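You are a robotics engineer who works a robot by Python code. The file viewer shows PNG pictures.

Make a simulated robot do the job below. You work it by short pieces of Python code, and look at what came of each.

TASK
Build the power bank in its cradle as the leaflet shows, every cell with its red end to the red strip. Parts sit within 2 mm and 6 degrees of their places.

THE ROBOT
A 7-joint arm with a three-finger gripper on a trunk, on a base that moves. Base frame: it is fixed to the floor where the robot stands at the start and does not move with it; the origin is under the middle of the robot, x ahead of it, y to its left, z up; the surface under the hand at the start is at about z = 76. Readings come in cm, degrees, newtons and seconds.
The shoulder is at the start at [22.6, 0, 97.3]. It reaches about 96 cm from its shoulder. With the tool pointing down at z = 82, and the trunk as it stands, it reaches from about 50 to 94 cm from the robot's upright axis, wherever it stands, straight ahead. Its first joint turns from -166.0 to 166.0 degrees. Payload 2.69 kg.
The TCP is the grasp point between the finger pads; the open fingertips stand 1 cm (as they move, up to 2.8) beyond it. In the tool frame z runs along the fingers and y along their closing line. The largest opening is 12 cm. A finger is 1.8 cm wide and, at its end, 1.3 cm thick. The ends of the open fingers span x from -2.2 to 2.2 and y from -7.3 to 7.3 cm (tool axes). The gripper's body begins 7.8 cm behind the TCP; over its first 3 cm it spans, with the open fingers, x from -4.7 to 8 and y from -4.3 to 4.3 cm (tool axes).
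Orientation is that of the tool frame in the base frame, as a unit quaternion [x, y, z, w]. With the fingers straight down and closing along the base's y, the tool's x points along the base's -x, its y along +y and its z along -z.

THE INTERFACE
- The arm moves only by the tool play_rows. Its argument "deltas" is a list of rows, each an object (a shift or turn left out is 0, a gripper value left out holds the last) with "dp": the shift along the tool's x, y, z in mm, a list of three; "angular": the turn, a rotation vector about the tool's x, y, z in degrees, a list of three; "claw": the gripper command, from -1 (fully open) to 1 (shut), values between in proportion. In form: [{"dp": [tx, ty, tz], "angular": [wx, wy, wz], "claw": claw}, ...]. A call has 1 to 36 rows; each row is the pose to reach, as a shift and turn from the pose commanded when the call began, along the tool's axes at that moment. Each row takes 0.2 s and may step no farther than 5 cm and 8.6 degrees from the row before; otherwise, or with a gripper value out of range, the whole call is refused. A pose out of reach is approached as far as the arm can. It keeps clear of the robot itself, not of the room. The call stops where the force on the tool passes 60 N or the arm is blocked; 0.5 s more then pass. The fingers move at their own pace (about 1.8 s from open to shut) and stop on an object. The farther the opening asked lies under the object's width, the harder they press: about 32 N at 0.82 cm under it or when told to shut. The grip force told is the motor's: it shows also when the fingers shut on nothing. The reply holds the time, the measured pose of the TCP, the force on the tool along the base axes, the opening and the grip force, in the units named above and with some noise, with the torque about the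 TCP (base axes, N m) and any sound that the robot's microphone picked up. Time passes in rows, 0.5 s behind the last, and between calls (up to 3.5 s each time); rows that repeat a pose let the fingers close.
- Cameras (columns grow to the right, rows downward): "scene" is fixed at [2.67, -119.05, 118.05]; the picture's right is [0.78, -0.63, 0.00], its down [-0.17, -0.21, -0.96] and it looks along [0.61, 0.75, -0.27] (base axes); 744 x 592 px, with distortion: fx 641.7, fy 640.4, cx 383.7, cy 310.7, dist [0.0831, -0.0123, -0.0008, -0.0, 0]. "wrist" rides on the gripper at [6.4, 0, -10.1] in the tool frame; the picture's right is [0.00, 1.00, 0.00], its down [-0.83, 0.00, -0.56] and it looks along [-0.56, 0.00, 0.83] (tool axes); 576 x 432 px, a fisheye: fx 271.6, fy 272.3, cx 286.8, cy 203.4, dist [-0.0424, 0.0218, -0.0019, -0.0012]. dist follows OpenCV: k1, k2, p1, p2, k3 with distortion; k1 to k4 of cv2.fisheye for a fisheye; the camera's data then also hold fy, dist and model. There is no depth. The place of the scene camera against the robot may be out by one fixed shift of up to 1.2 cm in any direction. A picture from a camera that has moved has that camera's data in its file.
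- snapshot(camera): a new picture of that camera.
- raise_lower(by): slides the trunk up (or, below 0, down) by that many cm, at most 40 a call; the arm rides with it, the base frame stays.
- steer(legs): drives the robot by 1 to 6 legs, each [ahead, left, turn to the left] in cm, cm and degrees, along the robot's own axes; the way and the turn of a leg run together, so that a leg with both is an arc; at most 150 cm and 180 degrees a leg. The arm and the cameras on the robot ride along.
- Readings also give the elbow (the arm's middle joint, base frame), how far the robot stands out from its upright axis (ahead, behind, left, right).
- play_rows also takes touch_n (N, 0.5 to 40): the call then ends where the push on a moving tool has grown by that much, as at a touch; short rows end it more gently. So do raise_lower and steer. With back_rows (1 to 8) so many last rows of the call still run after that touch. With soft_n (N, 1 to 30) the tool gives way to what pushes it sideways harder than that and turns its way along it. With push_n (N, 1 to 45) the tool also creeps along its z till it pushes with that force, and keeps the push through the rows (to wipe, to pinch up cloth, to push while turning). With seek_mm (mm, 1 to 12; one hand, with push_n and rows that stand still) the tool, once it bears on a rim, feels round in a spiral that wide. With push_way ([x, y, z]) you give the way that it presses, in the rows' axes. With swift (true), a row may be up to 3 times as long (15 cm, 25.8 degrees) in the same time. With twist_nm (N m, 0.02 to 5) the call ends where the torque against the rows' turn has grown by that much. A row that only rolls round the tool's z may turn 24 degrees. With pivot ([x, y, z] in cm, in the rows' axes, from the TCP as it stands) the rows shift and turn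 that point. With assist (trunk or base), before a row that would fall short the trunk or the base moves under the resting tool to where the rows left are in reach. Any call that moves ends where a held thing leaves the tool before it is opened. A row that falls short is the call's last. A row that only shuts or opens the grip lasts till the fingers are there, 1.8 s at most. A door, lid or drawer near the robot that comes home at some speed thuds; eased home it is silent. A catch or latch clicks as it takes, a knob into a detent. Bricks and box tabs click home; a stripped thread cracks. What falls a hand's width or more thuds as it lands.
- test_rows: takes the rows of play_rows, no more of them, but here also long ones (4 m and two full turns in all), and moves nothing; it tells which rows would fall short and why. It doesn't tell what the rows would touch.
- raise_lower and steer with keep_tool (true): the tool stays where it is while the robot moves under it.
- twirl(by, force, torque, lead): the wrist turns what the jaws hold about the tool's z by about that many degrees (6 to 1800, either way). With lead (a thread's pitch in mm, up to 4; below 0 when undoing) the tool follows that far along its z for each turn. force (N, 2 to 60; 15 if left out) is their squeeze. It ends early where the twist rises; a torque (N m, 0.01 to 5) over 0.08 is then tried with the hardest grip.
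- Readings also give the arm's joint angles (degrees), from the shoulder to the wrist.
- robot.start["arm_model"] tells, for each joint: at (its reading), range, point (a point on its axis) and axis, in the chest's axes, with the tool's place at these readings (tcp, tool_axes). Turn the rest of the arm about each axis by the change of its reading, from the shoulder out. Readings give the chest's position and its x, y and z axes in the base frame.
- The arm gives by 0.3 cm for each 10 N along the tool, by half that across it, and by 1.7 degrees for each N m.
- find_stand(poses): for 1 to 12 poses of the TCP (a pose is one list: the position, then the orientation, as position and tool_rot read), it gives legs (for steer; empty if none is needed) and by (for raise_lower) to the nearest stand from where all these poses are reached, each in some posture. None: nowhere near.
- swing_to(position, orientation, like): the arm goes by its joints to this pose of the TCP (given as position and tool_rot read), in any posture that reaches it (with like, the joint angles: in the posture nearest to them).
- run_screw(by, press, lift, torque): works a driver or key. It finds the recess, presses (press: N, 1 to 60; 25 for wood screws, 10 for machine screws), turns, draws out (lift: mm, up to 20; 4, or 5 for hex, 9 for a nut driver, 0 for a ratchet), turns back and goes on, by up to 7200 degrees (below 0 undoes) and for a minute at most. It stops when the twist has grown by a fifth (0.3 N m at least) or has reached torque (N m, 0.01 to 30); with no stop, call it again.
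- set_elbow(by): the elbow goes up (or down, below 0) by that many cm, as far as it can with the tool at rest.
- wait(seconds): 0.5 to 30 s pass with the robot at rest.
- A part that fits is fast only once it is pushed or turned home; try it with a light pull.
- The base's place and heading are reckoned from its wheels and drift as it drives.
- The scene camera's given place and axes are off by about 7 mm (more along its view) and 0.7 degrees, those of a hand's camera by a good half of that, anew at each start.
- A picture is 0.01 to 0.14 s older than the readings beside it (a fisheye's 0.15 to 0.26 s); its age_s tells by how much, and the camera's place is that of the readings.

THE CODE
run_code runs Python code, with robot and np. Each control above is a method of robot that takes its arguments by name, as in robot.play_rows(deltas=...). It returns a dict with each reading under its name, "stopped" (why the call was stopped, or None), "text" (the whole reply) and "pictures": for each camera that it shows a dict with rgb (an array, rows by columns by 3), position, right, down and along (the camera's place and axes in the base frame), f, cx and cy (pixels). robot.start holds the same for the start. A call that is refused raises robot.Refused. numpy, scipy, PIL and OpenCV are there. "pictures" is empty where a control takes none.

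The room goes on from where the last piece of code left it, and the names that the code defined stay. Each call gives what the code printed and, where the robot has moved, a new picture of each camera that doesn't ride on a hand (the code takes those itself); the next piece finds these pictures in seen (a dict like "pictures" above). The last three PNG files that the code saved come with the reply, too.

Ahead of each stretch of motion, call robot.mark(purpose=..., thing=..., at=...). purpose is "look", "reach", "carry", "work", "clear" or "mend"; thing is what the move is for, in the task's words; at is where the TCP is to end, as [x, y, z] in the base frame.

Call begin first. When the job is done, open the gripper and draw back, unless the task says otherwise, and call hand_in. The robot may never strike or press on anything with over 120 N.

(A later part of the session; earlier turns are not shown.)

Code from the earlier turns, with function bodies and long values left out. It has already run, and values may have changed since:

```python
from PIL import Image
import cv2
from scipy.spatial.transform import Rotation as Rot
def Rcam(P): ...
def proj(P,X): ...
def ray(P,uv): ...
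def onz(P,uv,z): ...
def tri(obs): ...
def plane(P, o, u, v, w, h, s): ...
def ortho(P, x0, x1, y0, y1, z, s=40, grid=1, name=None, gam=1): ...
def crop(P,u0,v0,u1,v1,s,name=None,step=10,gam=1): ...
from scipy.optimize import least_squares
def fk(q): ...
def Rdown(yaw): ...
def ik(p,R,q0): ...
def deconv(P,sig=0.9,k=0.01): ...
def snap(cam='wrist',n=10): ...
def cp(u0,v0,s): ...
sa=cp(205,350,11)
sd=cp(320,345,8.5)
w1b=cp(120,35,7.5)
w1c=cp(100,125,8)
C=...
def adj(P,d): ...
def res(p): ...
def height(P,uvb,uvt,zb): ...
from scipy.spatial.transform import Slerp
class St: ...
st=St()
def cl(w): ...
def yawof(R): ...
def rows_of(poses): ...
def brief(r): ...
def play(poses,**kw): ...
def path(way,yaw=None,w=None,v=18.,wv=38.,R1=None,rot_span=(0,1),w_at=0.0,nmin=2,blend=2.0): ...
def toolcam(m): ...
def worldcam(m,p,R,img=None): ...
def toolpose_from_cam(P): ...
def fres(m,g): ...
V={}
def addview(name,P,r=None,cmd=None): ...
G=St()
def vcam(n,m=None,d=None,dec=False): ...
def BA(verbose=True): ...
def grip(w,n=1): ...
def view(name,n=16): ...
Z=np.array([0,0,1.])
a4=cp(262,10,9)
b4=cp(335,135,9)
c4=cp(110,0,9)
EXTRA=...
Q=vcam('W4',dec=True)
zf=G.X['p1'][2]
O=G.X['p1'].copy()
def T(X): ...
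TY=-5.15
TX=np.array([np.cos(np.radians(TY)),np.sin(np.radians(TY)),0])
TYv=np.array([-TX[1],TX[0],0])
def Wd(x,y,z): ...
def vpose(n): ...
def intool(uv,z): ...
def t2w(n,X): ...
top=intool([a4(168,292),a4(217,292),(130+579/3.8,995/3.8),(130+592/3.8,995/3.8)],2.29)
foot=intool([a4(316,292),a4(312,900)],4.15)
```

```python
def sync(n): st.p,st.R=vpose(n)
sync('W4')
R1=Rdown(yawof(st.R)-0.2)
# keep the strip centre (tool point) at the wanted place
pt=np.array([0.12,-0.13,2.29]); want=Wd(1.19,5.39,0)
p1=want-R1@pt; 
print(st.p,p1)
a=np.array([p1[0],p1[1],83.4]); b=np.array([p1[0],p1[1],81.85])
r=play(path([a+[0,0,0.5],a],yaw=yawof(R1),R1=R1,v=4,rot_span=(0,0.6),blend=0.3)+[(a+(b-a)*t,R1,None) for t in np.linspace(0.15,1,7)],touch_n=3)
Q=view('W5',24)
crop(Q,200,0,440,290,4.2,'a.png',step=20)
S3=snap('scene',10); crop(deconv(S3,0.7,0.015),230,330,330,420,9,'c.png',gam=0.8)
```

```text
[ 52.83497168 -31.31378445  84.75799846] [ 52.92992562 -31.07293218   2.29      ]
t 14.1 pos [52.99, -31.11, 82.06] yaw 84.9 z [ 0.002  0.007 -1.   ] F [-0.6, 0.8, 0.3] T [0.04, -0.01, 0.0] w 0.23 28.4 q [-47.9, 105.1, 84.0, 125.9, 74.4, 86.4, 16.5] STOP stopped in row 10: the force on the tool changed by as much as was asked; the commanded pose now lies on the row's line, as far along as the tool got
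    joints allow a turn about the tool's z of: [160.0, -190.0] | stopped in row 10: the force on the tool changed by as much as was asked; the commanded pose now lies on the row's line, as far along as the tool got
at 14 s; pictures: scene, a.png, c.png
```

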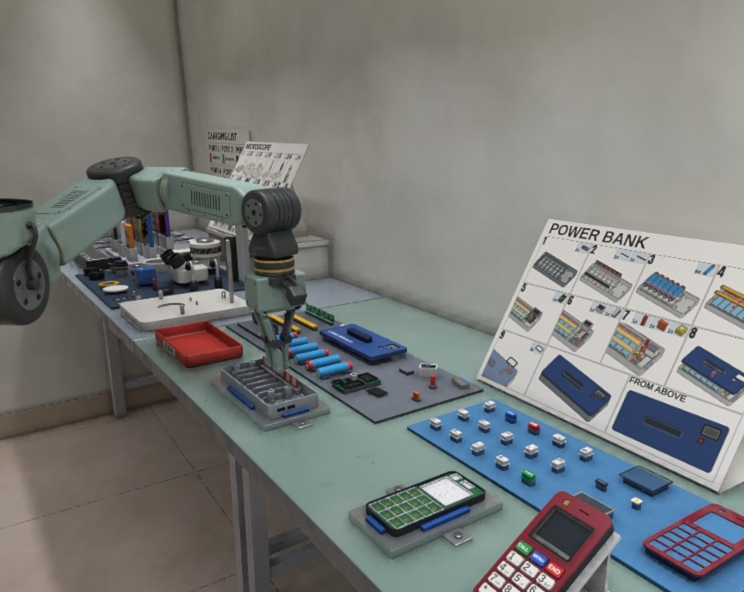

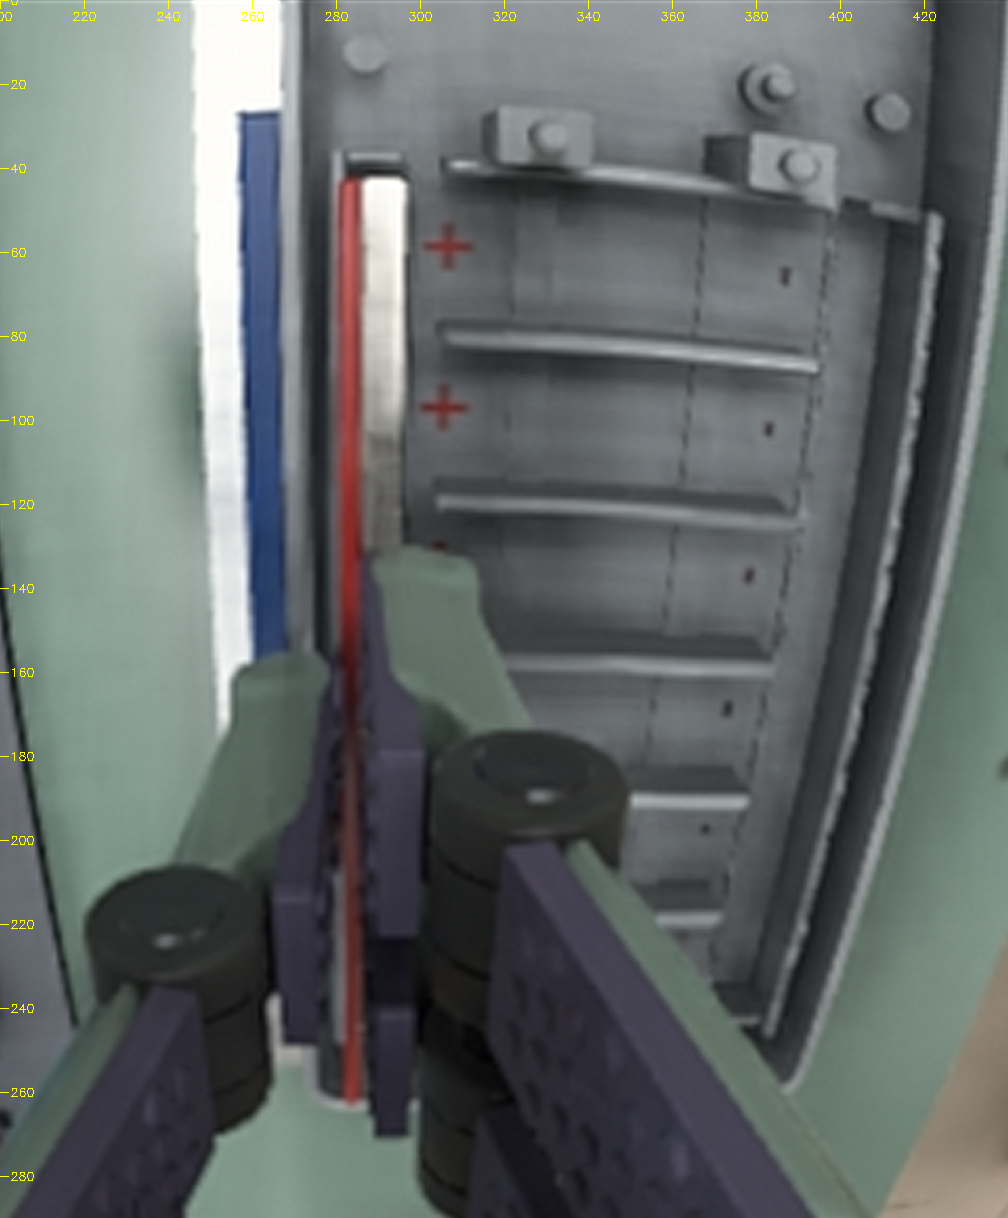

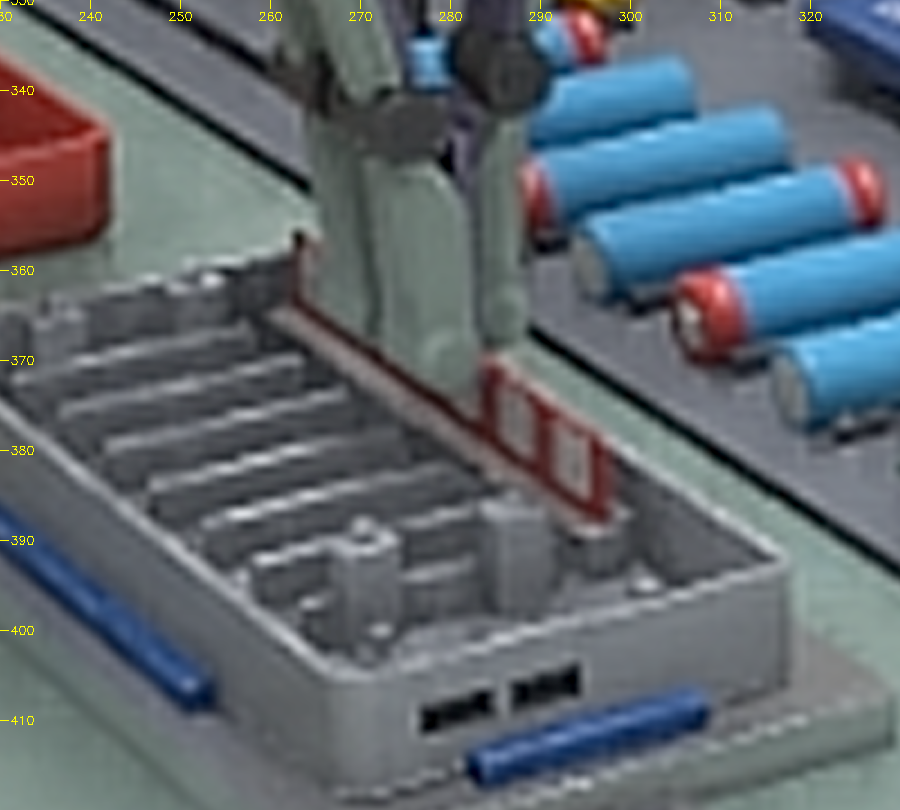

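```python
def patch(P,X,h,s=40):
    return plane(P,np.array(X)-h*TX-h*TYv,TYv,TX,2*h+1e-6,2*h+1e-6,s).astype(np.float32)
def track(n,new,ref,h=0.32,srch=0.3,s=40):
    X=G.X[n]; A=vcam(ref,dec=True); B=vcam(new,dec=True)
    Xr=onz(A,C[n][ref],X[2])[0]
    a=patch(A,Xr,h,s); b=patch(B,X,h+srch,s)
    res=cv2.matchTemplate(b,a,cv2.TM_CCOEFF_NORMED); i,j=np.unravel_index(res.argmax(),res.shape); sc=res.max()
    if not(0<i<res.shape[0]-1 and 0<j<res.shape[1]-1): return None,0
    di=0.5*(res[i-1,j]-res[i+1,j])/(res[i-1,j]-2*sc+res[i+1,j]); dj=0.5*(res[i,j-1]-res[i,j+1])/(res[i,j-1]-2*sc+res[i,j+1])
    Y=X+TX*((i+di)/s-srch)+TYv*((j+dj)/s-srch)
    return tuple(proj(B,Y)[0]),sc
def autotrack(new,names,ref=None,thr=0.8,**kw):
    out=[]
    for n in names:
        rf=ref if (ref and ref in C[n]) else min([c for c in C[n] if c not in('S',new)],key=lambda c:np.linalg.norm(vcam(c)['position']-G.X[n]))
        u=proj(vcam(new),G.X[n])[0]
        if not(8<u[0]<568 and 6<u[1]<340): continue
        uv,sc=track(n,new,rf,**kw)
        if sc>thr: C[n][new]=uv
        out.append('%s %.2f'%(n,sc))
    print(out)
def newpt(n,view_,uv,z): C[n]={view_:uv}; G.X[n]=onz(vcam(view_),uv,z)[0]
newpt('m1','W4',a4(973,507),77.1); newpt('m2','W4',a4(948,787),77.1); newpt('m5','W4',b4(198,421),77.1)
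newpt('bpin','W4',a4(956,165),77.8); newpt('so1','W4',a4(1165,201),77.4); newpt('so2','W4',a4(204,118),77.4)
for n in ('pinA','pinB'): C[n].pop('W1')
autotrack('W5',['p1','p2','m1','m2','m3','m4','m5','pinA','pinB','bpin','so1','so2','lsock','fsock','usock','tube','stain1','stain2'])
EXTRA+=[lambda X,k=k:(X[k][2]-X['p1'][2])/0.01 for k in ('m1','m2','m5')]+[lambda X:(X['so1'][2]-X['so2'][2])/0.02]
BA()
for n in ['p1','p2','p3','m1','m5','pinA','pinB','bpin','so1','so2','stain1','cr1','mat1']: print(n,T(G.X[n]))
p,R=vpose('W5'); print(p,yawof(R),R[:,2])
Q=vcam('W5',dec=True)
crop(Q,265,25,325,65,14,'a.png'); crop(Q,255,205,315,275,12,'b.png',gam=0.7)
def draw(P,im,u0,v0,s,lines,col=(255,0,255)):
    for L in lines:
        L=np.array(L); D=np.concatenate([np.linspace(L[i],L[i+1],8) for i in range(len(L)-1)])
        uv=(proj(P,D)-[u0,v0])*s; cv2.polylines(im,[(uv*16).astype(np.int32)],False,col,1,cv2.LINE_AA,4)
    return im
Sv=adj(deconv(S3,0.7,0.015),G.s); im=crop(Sv,250,340,325,405,14)
draw(Sv,im,250,340,14,[[Wd(1.82,-6,79.15),Wd(1.82,12.5,79.15)],t2w('W5',[[.85,-.12,2.8],[-.85,-.12,2.8],[-.85,-1.4,2.8],[.85,-1.4,2.8],[.85,-.12,2.8]]),t2w('W5',[[6.43,.63,4.15],[-6.2,.63,4.15]]),t2w('W5',[[6.43,0,2.29],[-6.2,0,2.29]])])
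Image.fromarray(im).save('c.png')
```

```text
['p1 0.00', 'p2 0.71', 'm1 0.93', 'm2 0.94', 'm3 0.97', 'm4 0.79', 'm5 0.73', 'pinA 0.81', 'pinB 0.92', 'bpin 0.85', 'so1 0.95', 'so2 0.94', 'lsock 0.97', 'fsock 0.98', 'usock 0.98', 'tube 0.84', 'stain1 0.98', 'stain2 0.99']
m [-0.0626  0.121   0.5378 -0.0008 -0.004  -0.0012] s [ 0.19  -0.567 -0.164 -0.     0.012 -0.007] g [2.78 4.62 0.85 1.28 0.02 0.2 ]
W0 rms 0.27 [ 0.128  0.051 -0.033  0.     0.     0.001] []
W1 rms 0.21 [-0.027 -0.047 -0.031 -0.    -0.    -0.   ] []
W2 rms 0.20 [-0.012  0.055  0.027  0.     0.    -0.   ] []
W4 rms 0.09 [-0.012 -0.034  0.023 -0.     0.     0.   ] []
W5 rms 0.09 [ 0.045  0.027  0.013  0.    -0.    -0.   ] []
S rms 0.25  []
p1 [[-9.0000e-03 -2.0000e-02  7.7045e+01]]
p2 [[1.0000e-03 2.1340e+00 7.7045e+01]]
p3 [[7.0000e-03 4.2890e+00 7.7045e+01]]
m1 [[-4.4320e+00 -9.0000e-03  7.7045e+01]]
m5 [[-4.421  8.548 77.045]]
pinA [[-0.874 -1.454 79.334]]
pinB [[-3.664 -1.451 79.334]]
bpin [[-4.113 -2.562 77.179]]
so1 [[-5.596 -2.516 77.395]]
so2 [[ 1.033 -2.505 77.395]]
stain1 [[-9.206  2.343 75.792]]
cr1 [[-7.677 -7.93  76.794]]
mat1 [[  6.656 -14.874  76.124]]
[ 52.99303529 -31.08239286  82.06776779] 85.09705791034224 [ 0.00121508  0.00660225 -0.99997747]
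at 14 s; pictures: a.png, b.png, c.png
```

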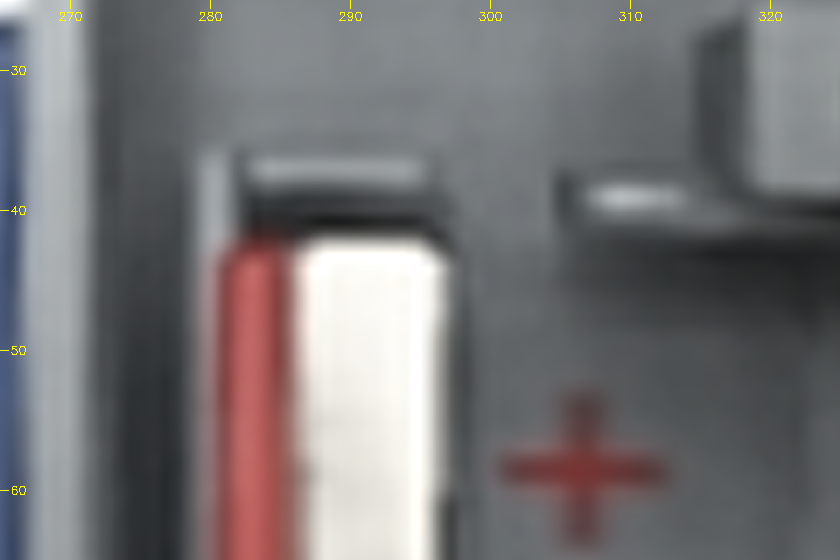

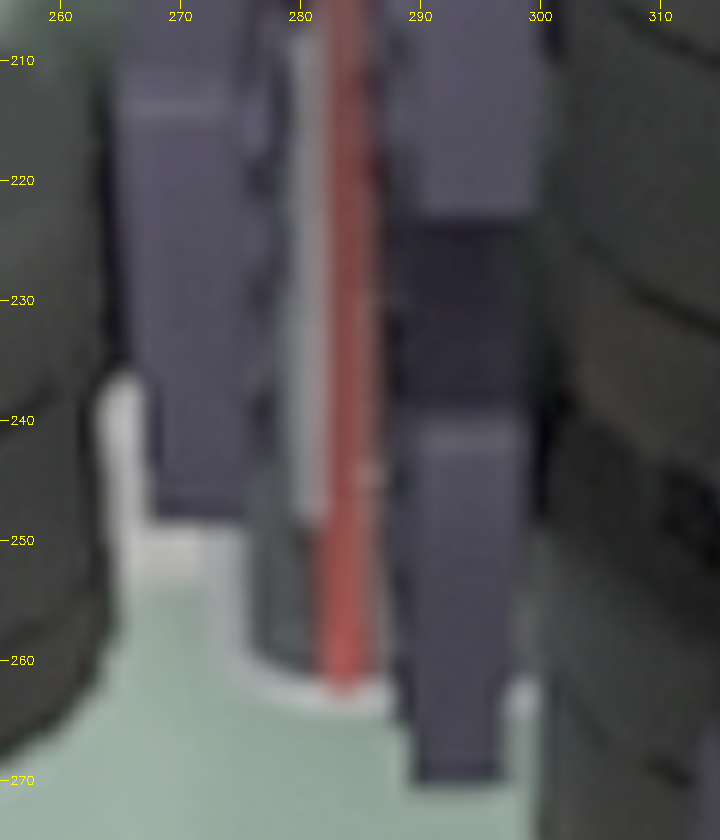

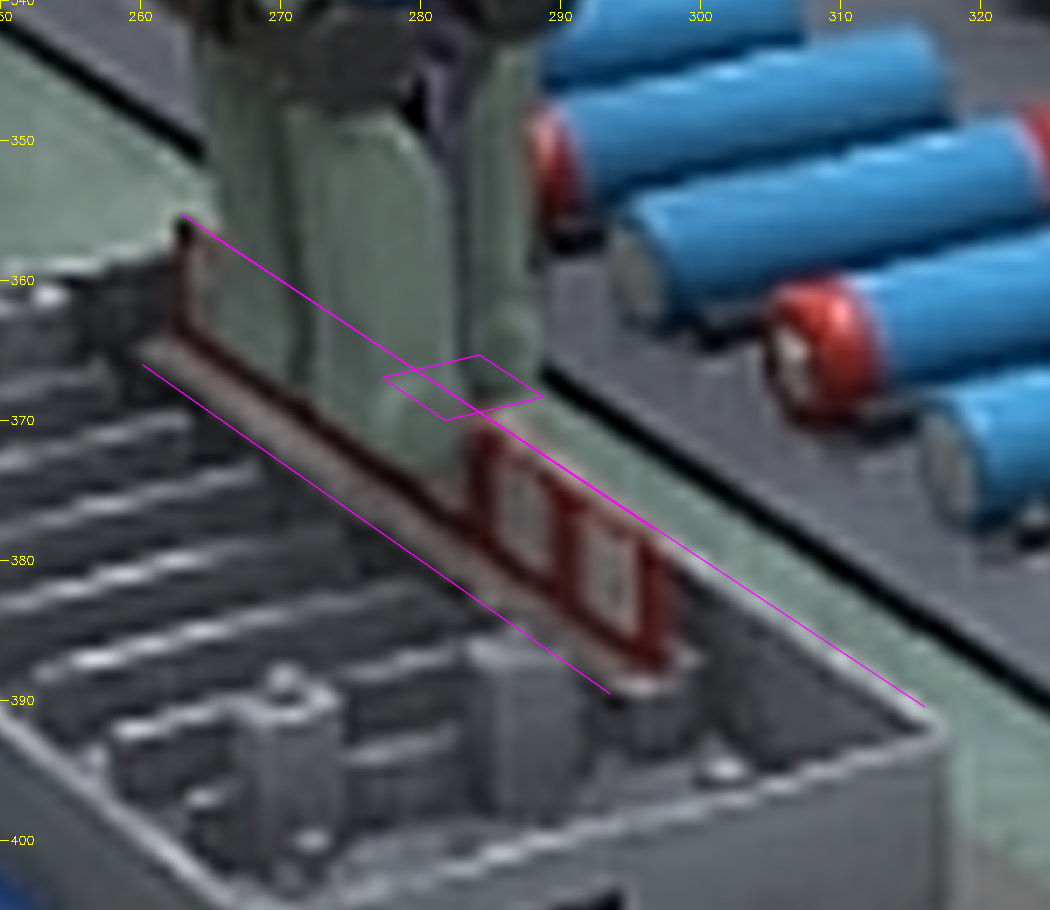

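```python
Q=vcam('W5',dec=True)
print(T(onz(Q,[(283.5,262.5)],79.8)),T(onz(Q,[(280.5,248.3),(280.5,35.7)],78.3)),T(onz(Q,[(288,38.2),(288,42)],77.95)))
sync('W5')
R1=Rdown(yawof(st.R)-0.1)@Rot.from_euler('y',0.0,degrees=True).as_matrix()
R1=Slerp([0,1],Rot.from_matrix([st.R,R1]))(0.6).as_matrix()
pt=np.array([0,0,4.2]); c=st.p+st.R@pt-0.12*TYv-0.03*TX; a=c-R1@pt; a[2]=st.p[2]+0.03
r=play([(a,R1,None)]+[(a-Z*d,R1,None) for d in (0.0,0.1,0.2,0.3,0.4)],touch_n=3)
Q=view('W6',24)
crop(Q,265,25,325,65,14,'a.png'); crop(Q,255,205,315,275,12,'b.png',gam=0.7)
S3=snap('scene',16); crop(deconv(S3,0.7,0.015),250,340,325,405,14,'c.png')
```

```text
[[ 1.162 11.738 79.8  ]] [[ 1.38  11.924 78.3  ]
 [ 1.318 -1.237 78.3  ]] [[ 0.966 -1.115 77.95 ]
 [ 0.965 -0.917 77.95 ]]
t 15.8 pos [52.97, -31.15, 81.87] yaw 84.4 z [-0.007  0.002 -1.   ] F [0.3, 0.5, 0.2] T [-0.03, 0.03, 0.01] w 0.23 27.9 q [-47.9, 104.8, 84.0, 125.9, 74.2, 86.3, 17.1] STOP stopped in row 6: the force on the tool changed by as much as was asked; the commanded pose now lies on the row's line, as far along as the tool got
    joints allow a turn about the tool's z of: [160.0, -190.0] | stopped in row 6: the force on the tool changed by as much as was asked; the commanded pose now lies on the row's line, as far along as the tool got
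at 16 s; pictures: scene, a.png, b.png, c.png
```

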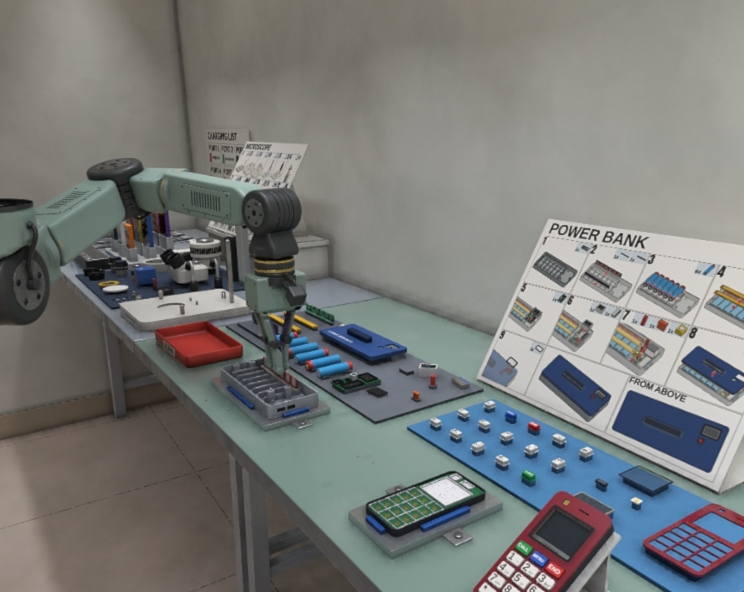

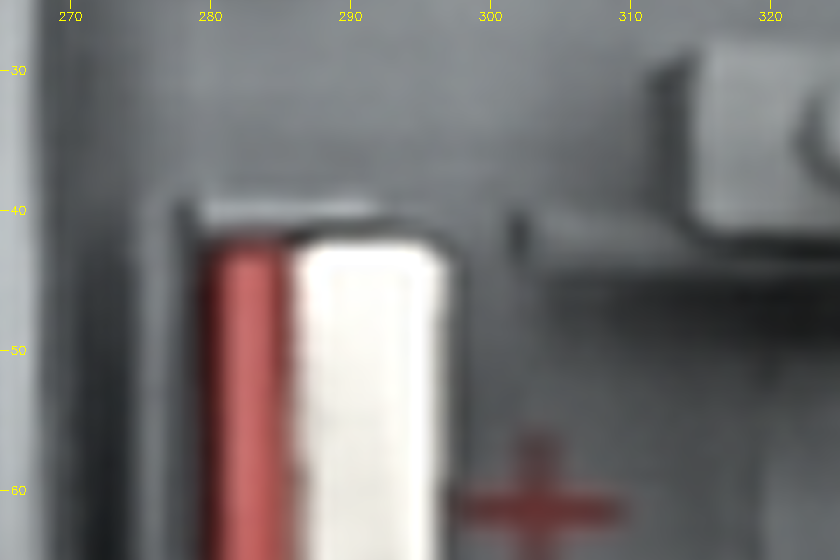

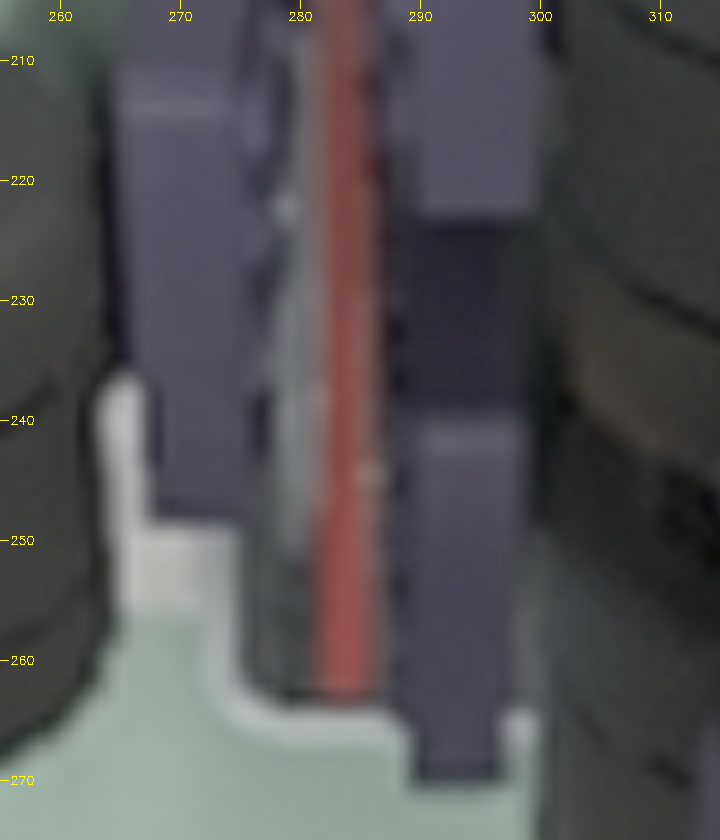

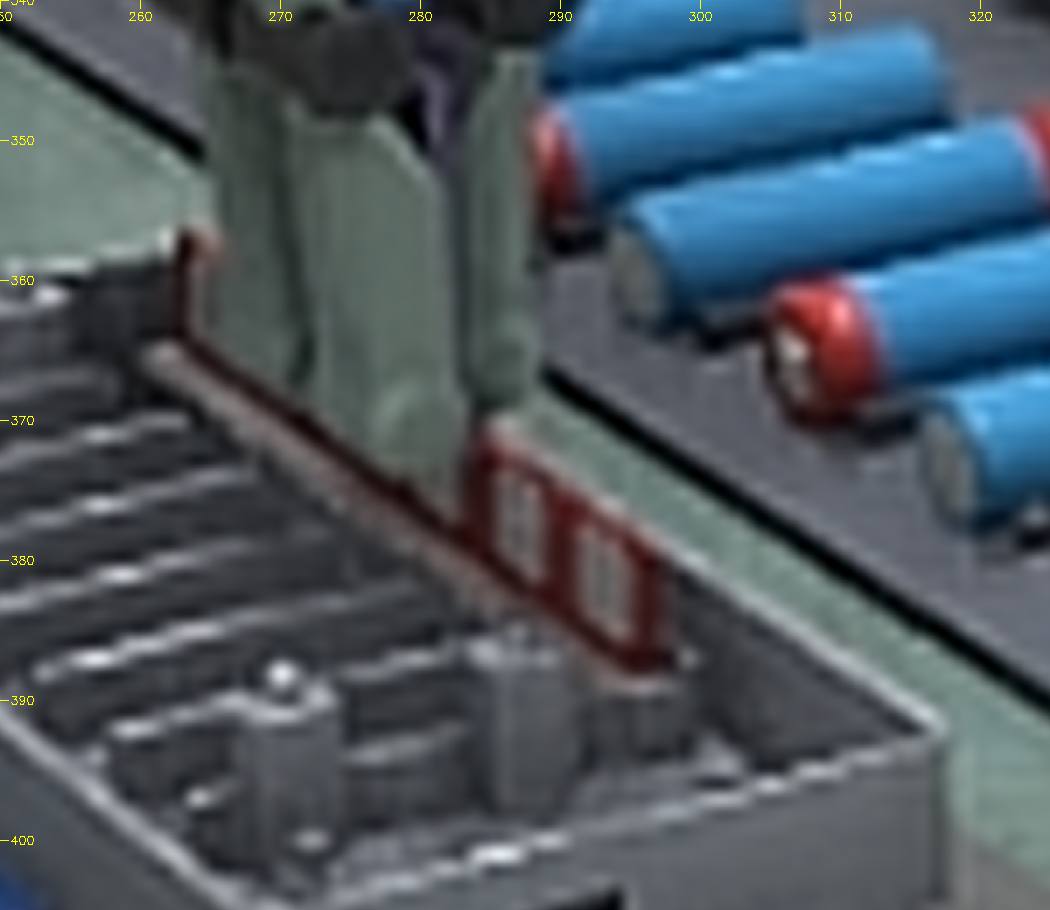

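```python
R1=Rot.from_euler('z',0.3,degrees=True).as_matrix()@st.R
a=st.p+0.09*TX+0.02*TYv+0.02*Z
r=play([(a,R1,None),(a,R1,None),(a,R1,cl(0.85))])
Q=view('W7',24)
crop(Q,255,25,325,140,8,'a.png'); crop(Q,255,150,315,275,8,'b.png',gam=0.7)
S3=snap('scene',16); crop(deconv(S3,0.7,0.015),250,340,325,405,14,'c.png')
```

```text
t 16.9 pos [52.97, -31.13, 82.03] yaw 84.9 z [-0.006  0.    -1.   ] F [-1.3, 0.6, -0.1] T [-0.01, -0.03, -0.01] w 0.79 0.2 q [-48.1, 104.8, 84.0, 125.8, 74.2, 86.2, 16.9] STOP None
    mean force: [0.23, 0.01, 0.2] | joints allow a turn about the tool's z of: [160.0, -190.0]
at 17 s; pictures: scene, a.png, b.png, c.png
```

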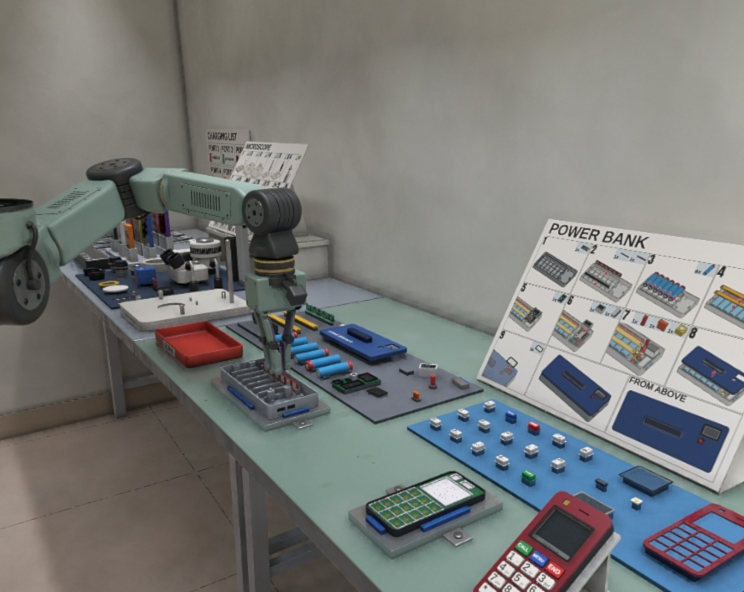

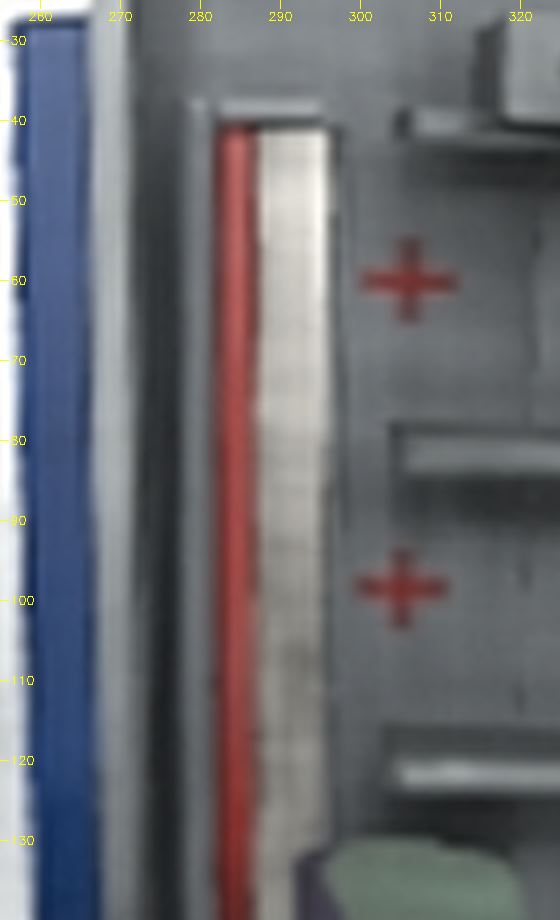

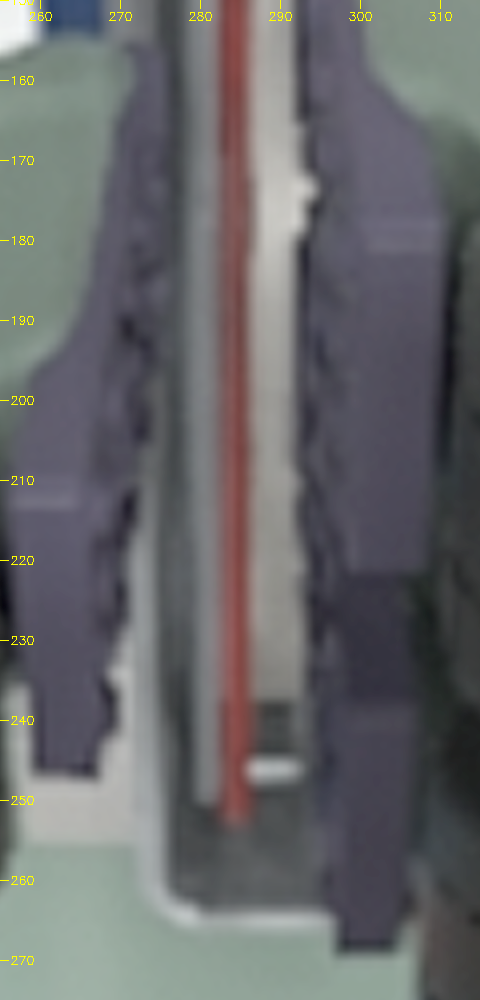

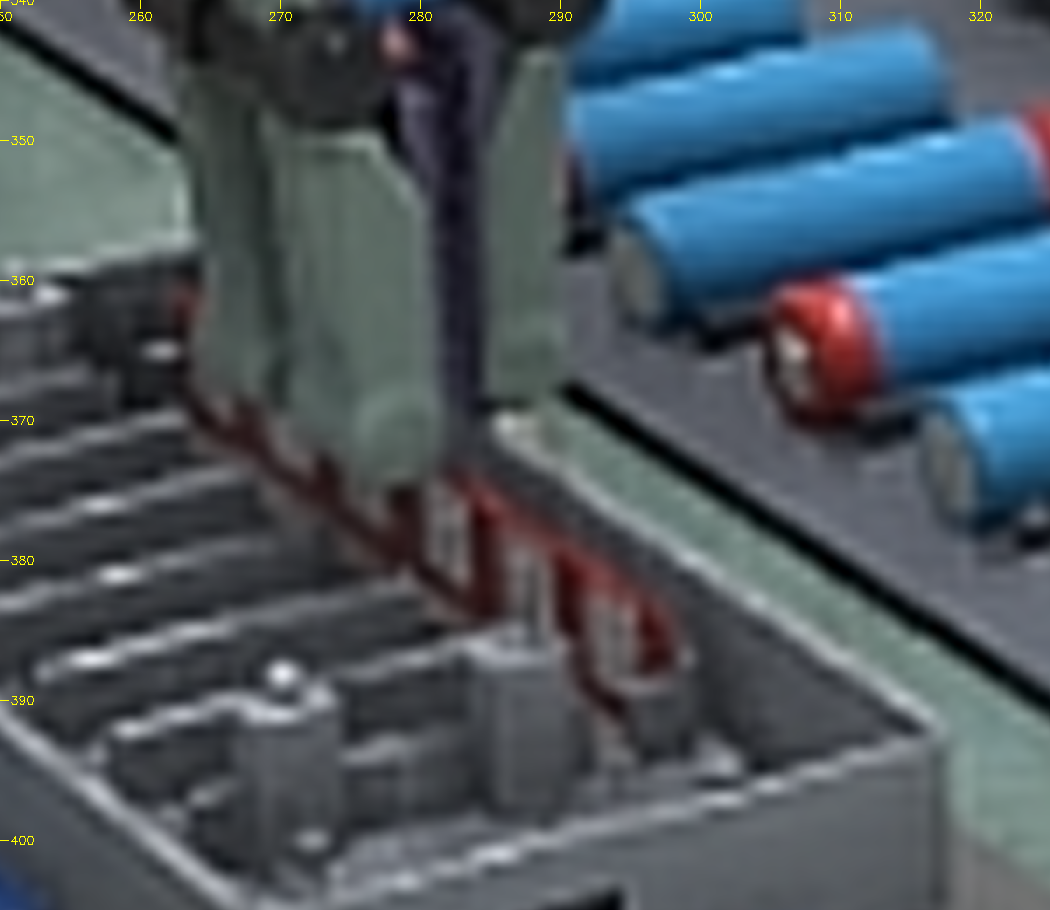

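```python
robot.mark(purpose='work',thing='red strip',at=[53.8,-31.2,81.6])
a=st.p+0.8*TX; R1=st.R
r=play([(st.p+0.3*TX+0.2*Z,R1,None),(a+0.15*Z,R1,None)]+[(a-Z*d,R1,None) for d in (0.0,0.15,0.3,0.45,0.6,0.75,0.9)],touch_n=12)
Q=view('W8',24)
crop(Q,255,25,345,140,8,'a.png'); 
S3=snap('scene',16); crop(deconv(S3,0.7,0.015),250,340,325,405,14,'c.png')
```

```text
t 18.9 pos [53.95, -31.21, 81.52] yaw 84.9 z [-0.006  0.    -1.   ] F [0.1, -0.4, 6.1] T [-0.04, 0.05, -0.01] w 0.77 0.0 q [-47.3, 104.3, 85.2, 124.3, 75.1, 86.0, 17.7] STOP None
    joints allow a turn about the tool's z of: [150.0, -190.0]
at 20 s; pictures: scene, a.png, c.png
```

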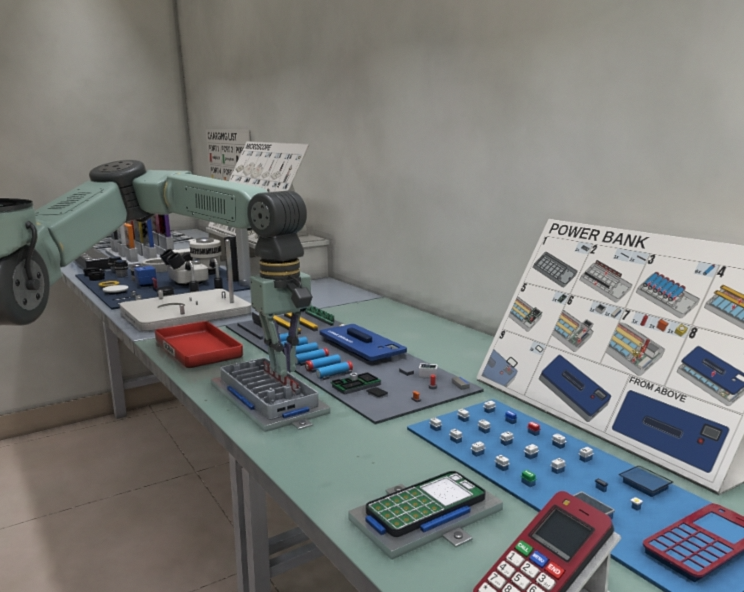

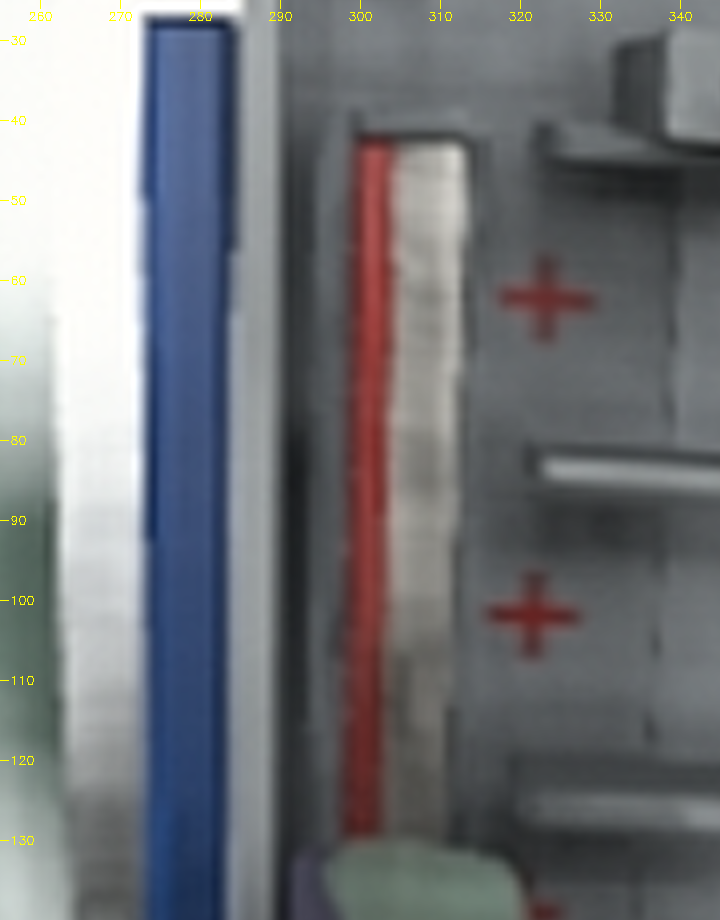

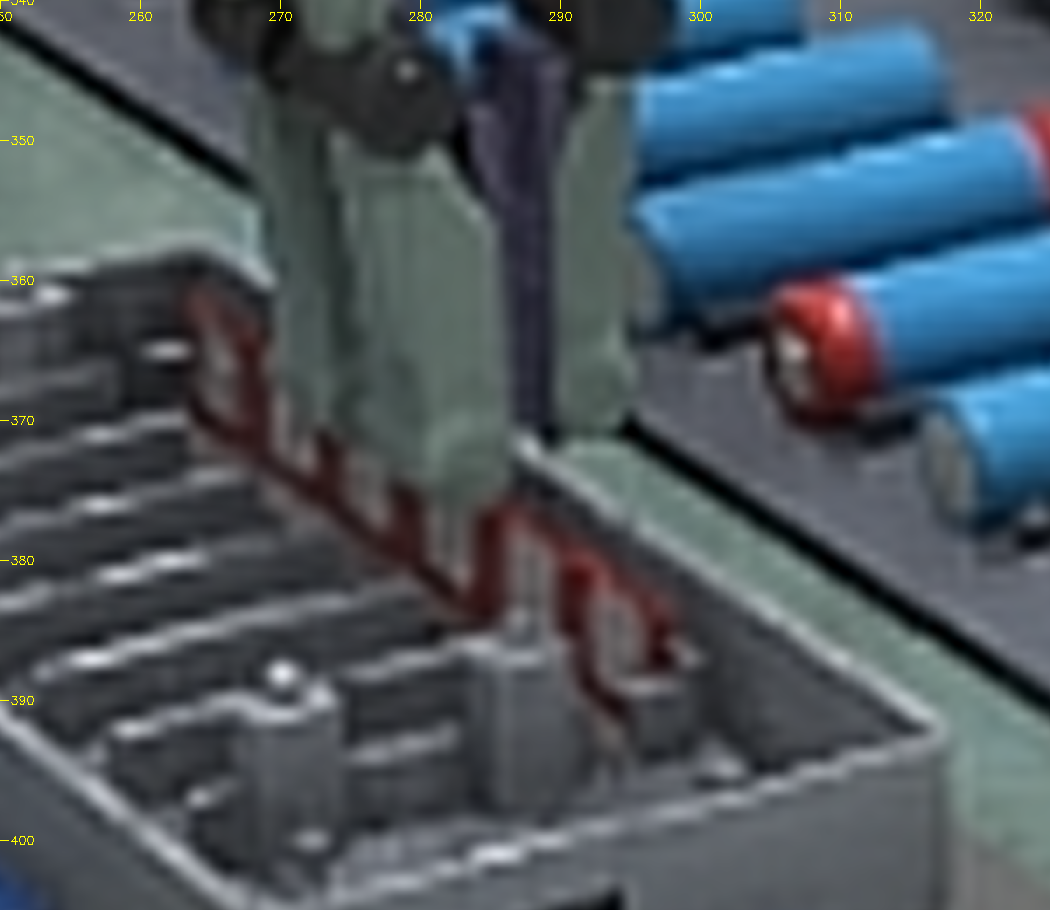

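```python
def locate(name,names,verbose=True,**kw):
    autotrack(name,names,**kw)
    ns=[n for n in names if name in C[n]]; X=np.array([G.X[n] for n in ns]); uv=np.array([C[n][name] for n in ns])
    f=lambda d:np.r_[(proj(vcam(name,None,d),X)-uv).ravel()/0.25,d[:3]/0.08,d[3:]/0.002]
    s=least_squares(f,V[name]['d'],loss='soft_l1'); V[name]['d']=s.x
    p,R=vpose(name)
    if verbose: print(name,'n',len(ns),'rms %.2f'%np.sqrt(np.mean((proj(vcam(name),X)-uv)**2)),'T',T(p)[0],'yaw %.2f'%yawof(R),'z',R[:,2].round(4),'d',s.x[:3].round(2))
LM=['p1','p2','p3','m1','m2','m3','m4','m5','pinA','pinB','bpin','so1','so2','lsock','fsock','usock','stain1','stain2']
for n in ('W6','W7','W8'): locate(n,LM,ref='W5')
print('tri near top',T(tri([(vcam('W7'),(284.6,40.5)),(vcam('W8'),(301.8,42.3))])[0]))
for z in (78.7,78.8,78.9,79.0): print(z,T(onz(vcam('W7'),[(284.6,40.5),(284.3,253)],z)))
print('foot',T(onz(vcam('W7'),[(291,41),(289,237.7)],77.1)))
Q=vcam('W3',dec=True)
im=plane(Q,Wd(12,26,78.83),TYv,TX,18,8,70); Image.fromarray(im).save('a.png')
im=plane(vcam('W2',dec=True),Wd(12,26,78.83),TYv,TX,18,8,70); Image.fromarray((255*(im/255.)**0.6).astype(np.uint8)).save('b.png')
im=plane(vcam('W0',dec=True),Wd(12,26,78.83),TYv,TX,18,8,70); Image.fromarray((255*(im/255.)**0.6).astype(np.uint8)).save('c.png')
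print(T(G.X['rtopL']),T(G.X['rtopR']))
```

```text
['p1 0.79', 'p2 0.72', 'p3 0.00', 'm1 0.95', 'm2 0.94', 'm3 0.95', 'm4 0.82', 'm5 0.68', 'pinA 0.87', 'pinB 0.94', 'bpin 0.95', 'so1 0.94', 'so2 0.94', 'lsock 0.98', 'fsock 0.98', 'usock 0.99', 'stain1 0.99', 'stain2 1.00']
W6 n 14 rms 0.19 T [ 1.031  5.39  82.026] yaw 84.65 z [-4.7e-03  2.0e-04 -1.0e+00] d [-0.08 -0.01  0.14]
['p1 0.65', 'p2 0.70', 'p3 0.00', 'm1 0.95', 'm2 0.94', 'm3 0.96', 'm4 0.93', 'm5 0.68', 'pinA 0.93', 'pinB 0.95', 'bpin 0.96', 'so1 0.97', 'so2 0.96', 'lsock 0.98', 'fsock 0.98', 'usock 0.96', 'stain1 0.99', 'stain2 0.99']
W7 n 14 rms 0.25 T [ 1.11   5.478 82.031] yaw 85.15 z [-0.0029  0.     -1.    ] d [-0.06 -0.04 -0.01]
['p1 0.64', 'p2 0.76', 'p3 0.44', 'm1 0.96', 'm2 0.90', 'm3 0.95', 'm4 0.94', 'm5 0.79', 'pinA 0.82', 'pinB 0.93', 'bpin 0.93', 'so1 0.97', 'so2 0.94', 'lsock 0.98', 'fsock 0.98', 'usock 0.97', 'stain1 0.98', 'stain2 0.99']
W8 n 14 rms 0.35 T [ 1.957  5.436 81.532] yaw 85.08 z [-0.0033 -0.0016 -1.    ] d [-0.08  0.04 -0.  ]
tri near top [[ 1.111 -1.038 77.387]]
78.7 [[ 1.104 -1.043 78.7  ]
 [ 1.087 11.845 78.7  ]]
78.8 [[ 1.103 -1.042 78.8  ]
 [ 1.087 11.747 78.8  ]]
78.9 [[ 1.103 -1.041 78.9  ]
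 [ 1.087 11.648 78.9  ]]
79.0 [[ 1.103 -1.04  79.   ]
 [ 1.086 11.55  79.   ]]
foot [[ 0.784 -1.034 77.1  ]
 [ 0.758 11.889 77.1  ]]
[[ 8.998 42.317 78.834]] [[ 9.029 29.657 78.841]]
at 20 s; pictures: a.png, b.png, c.png
```

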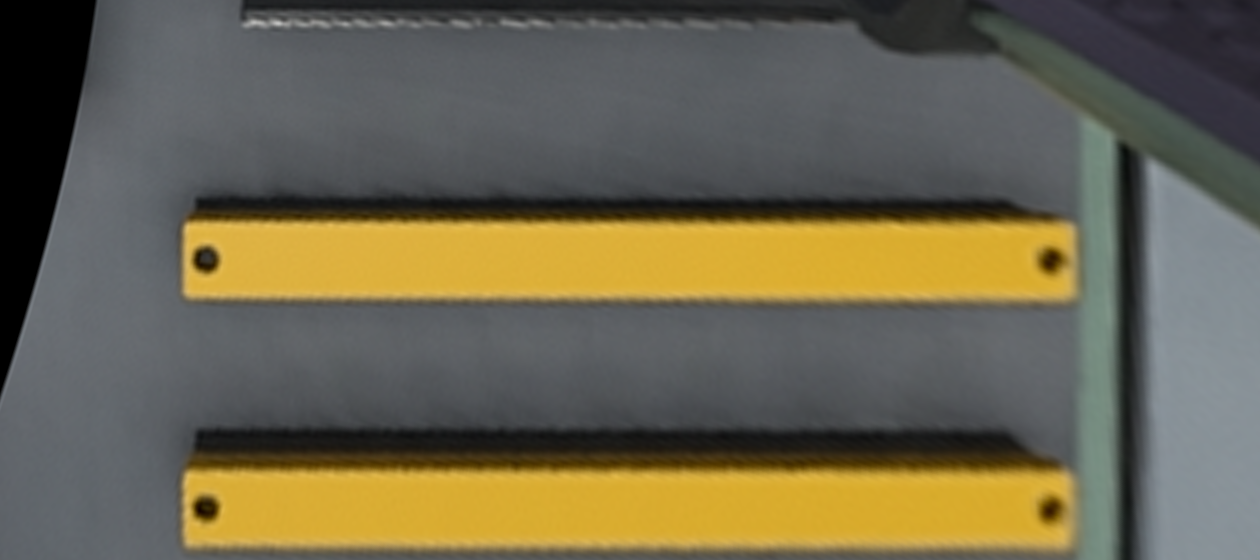

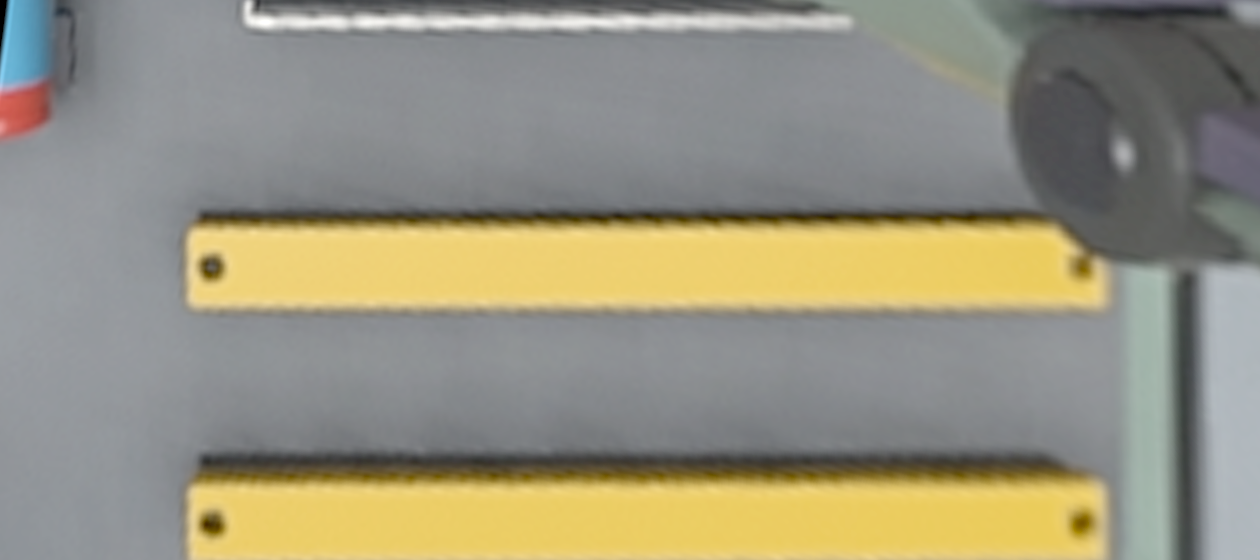

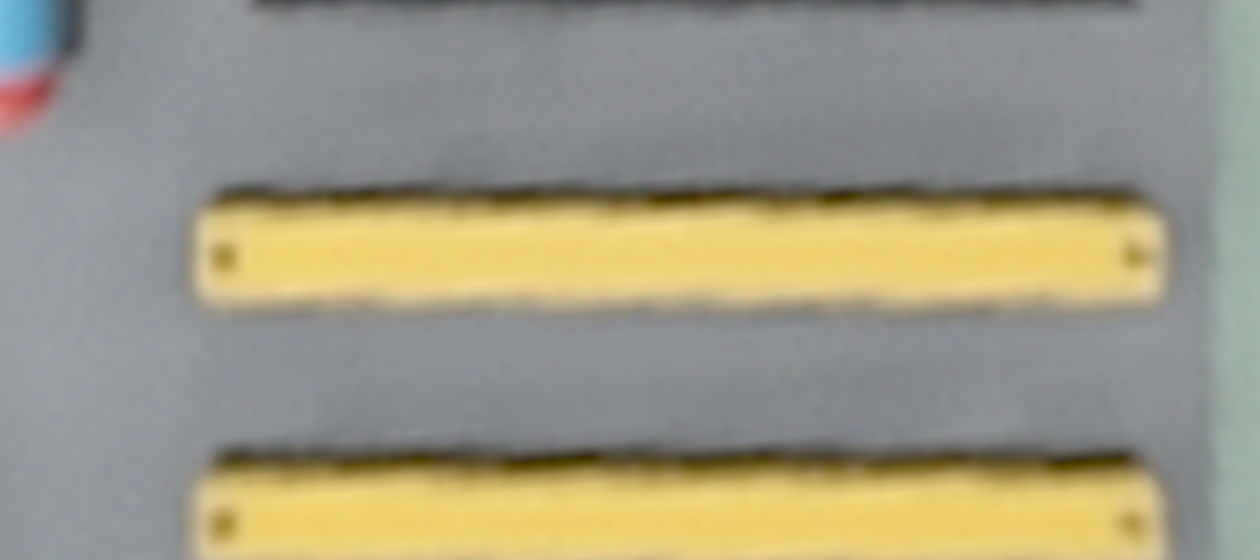

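```python
def orthoT(P,x0,x1,y0,y1,z,s=60,grid=1,name=None,gam=1,marks=None):
    im=plane(P,Wd(x0,y0,z),TYv,TX,y1-y0,x1-x0,s).copy()
    if gam!=1: im=(255*(im/255.)**gam).astype(np.uint8)
    for x in np.arange(np.ceil(x0/grid)*grid,x1,grid):
        r=int(round((x-x0)*s)); cv2.line(im,(0,r),(12,r),(255,255,0),1); cv2.putText(im,'%g'%x,(14,r+4),0,0.4,(255,255,0),1)
    for y in np.arange(np.ceil(y0/grid)*grid,y1,grid):
        c=int(round((y-y0)*s)); cv2.line(im,(c,0),(c,12),(255,255,0),1); cv2.putText(im,'%g'%y,(c-12,24),0,0.4,(255,255,0),1)
    for L in (marks or []):
        L=np.array(L,float); pts=np.stack([(L[:,1]-y0)*s,(L[:,0]-x0)*s],1)
        if len(L)==1: cv2.drawMarker(im,tuple(int(round(v)) for v in pts[0]),(255,0,255),cv2.MARKER_CROSS,10,1)
        else: cv2.polylines(im,[(pts*16).astype(np.int32)],False,(255,0,255),1,cv2.LINE_AA,4)
    if name: Image.fromarray(im).save(name)
    return im
Image.fromarray(np.vstack([orthoT(vcam(n,dec=True),8,13,28.5,43.5,78.62,s=80,gam=0.55) for n in ('W3','W2','W0')])).save('a.png')
```

```text
at 20 s; pictures: a.png
```

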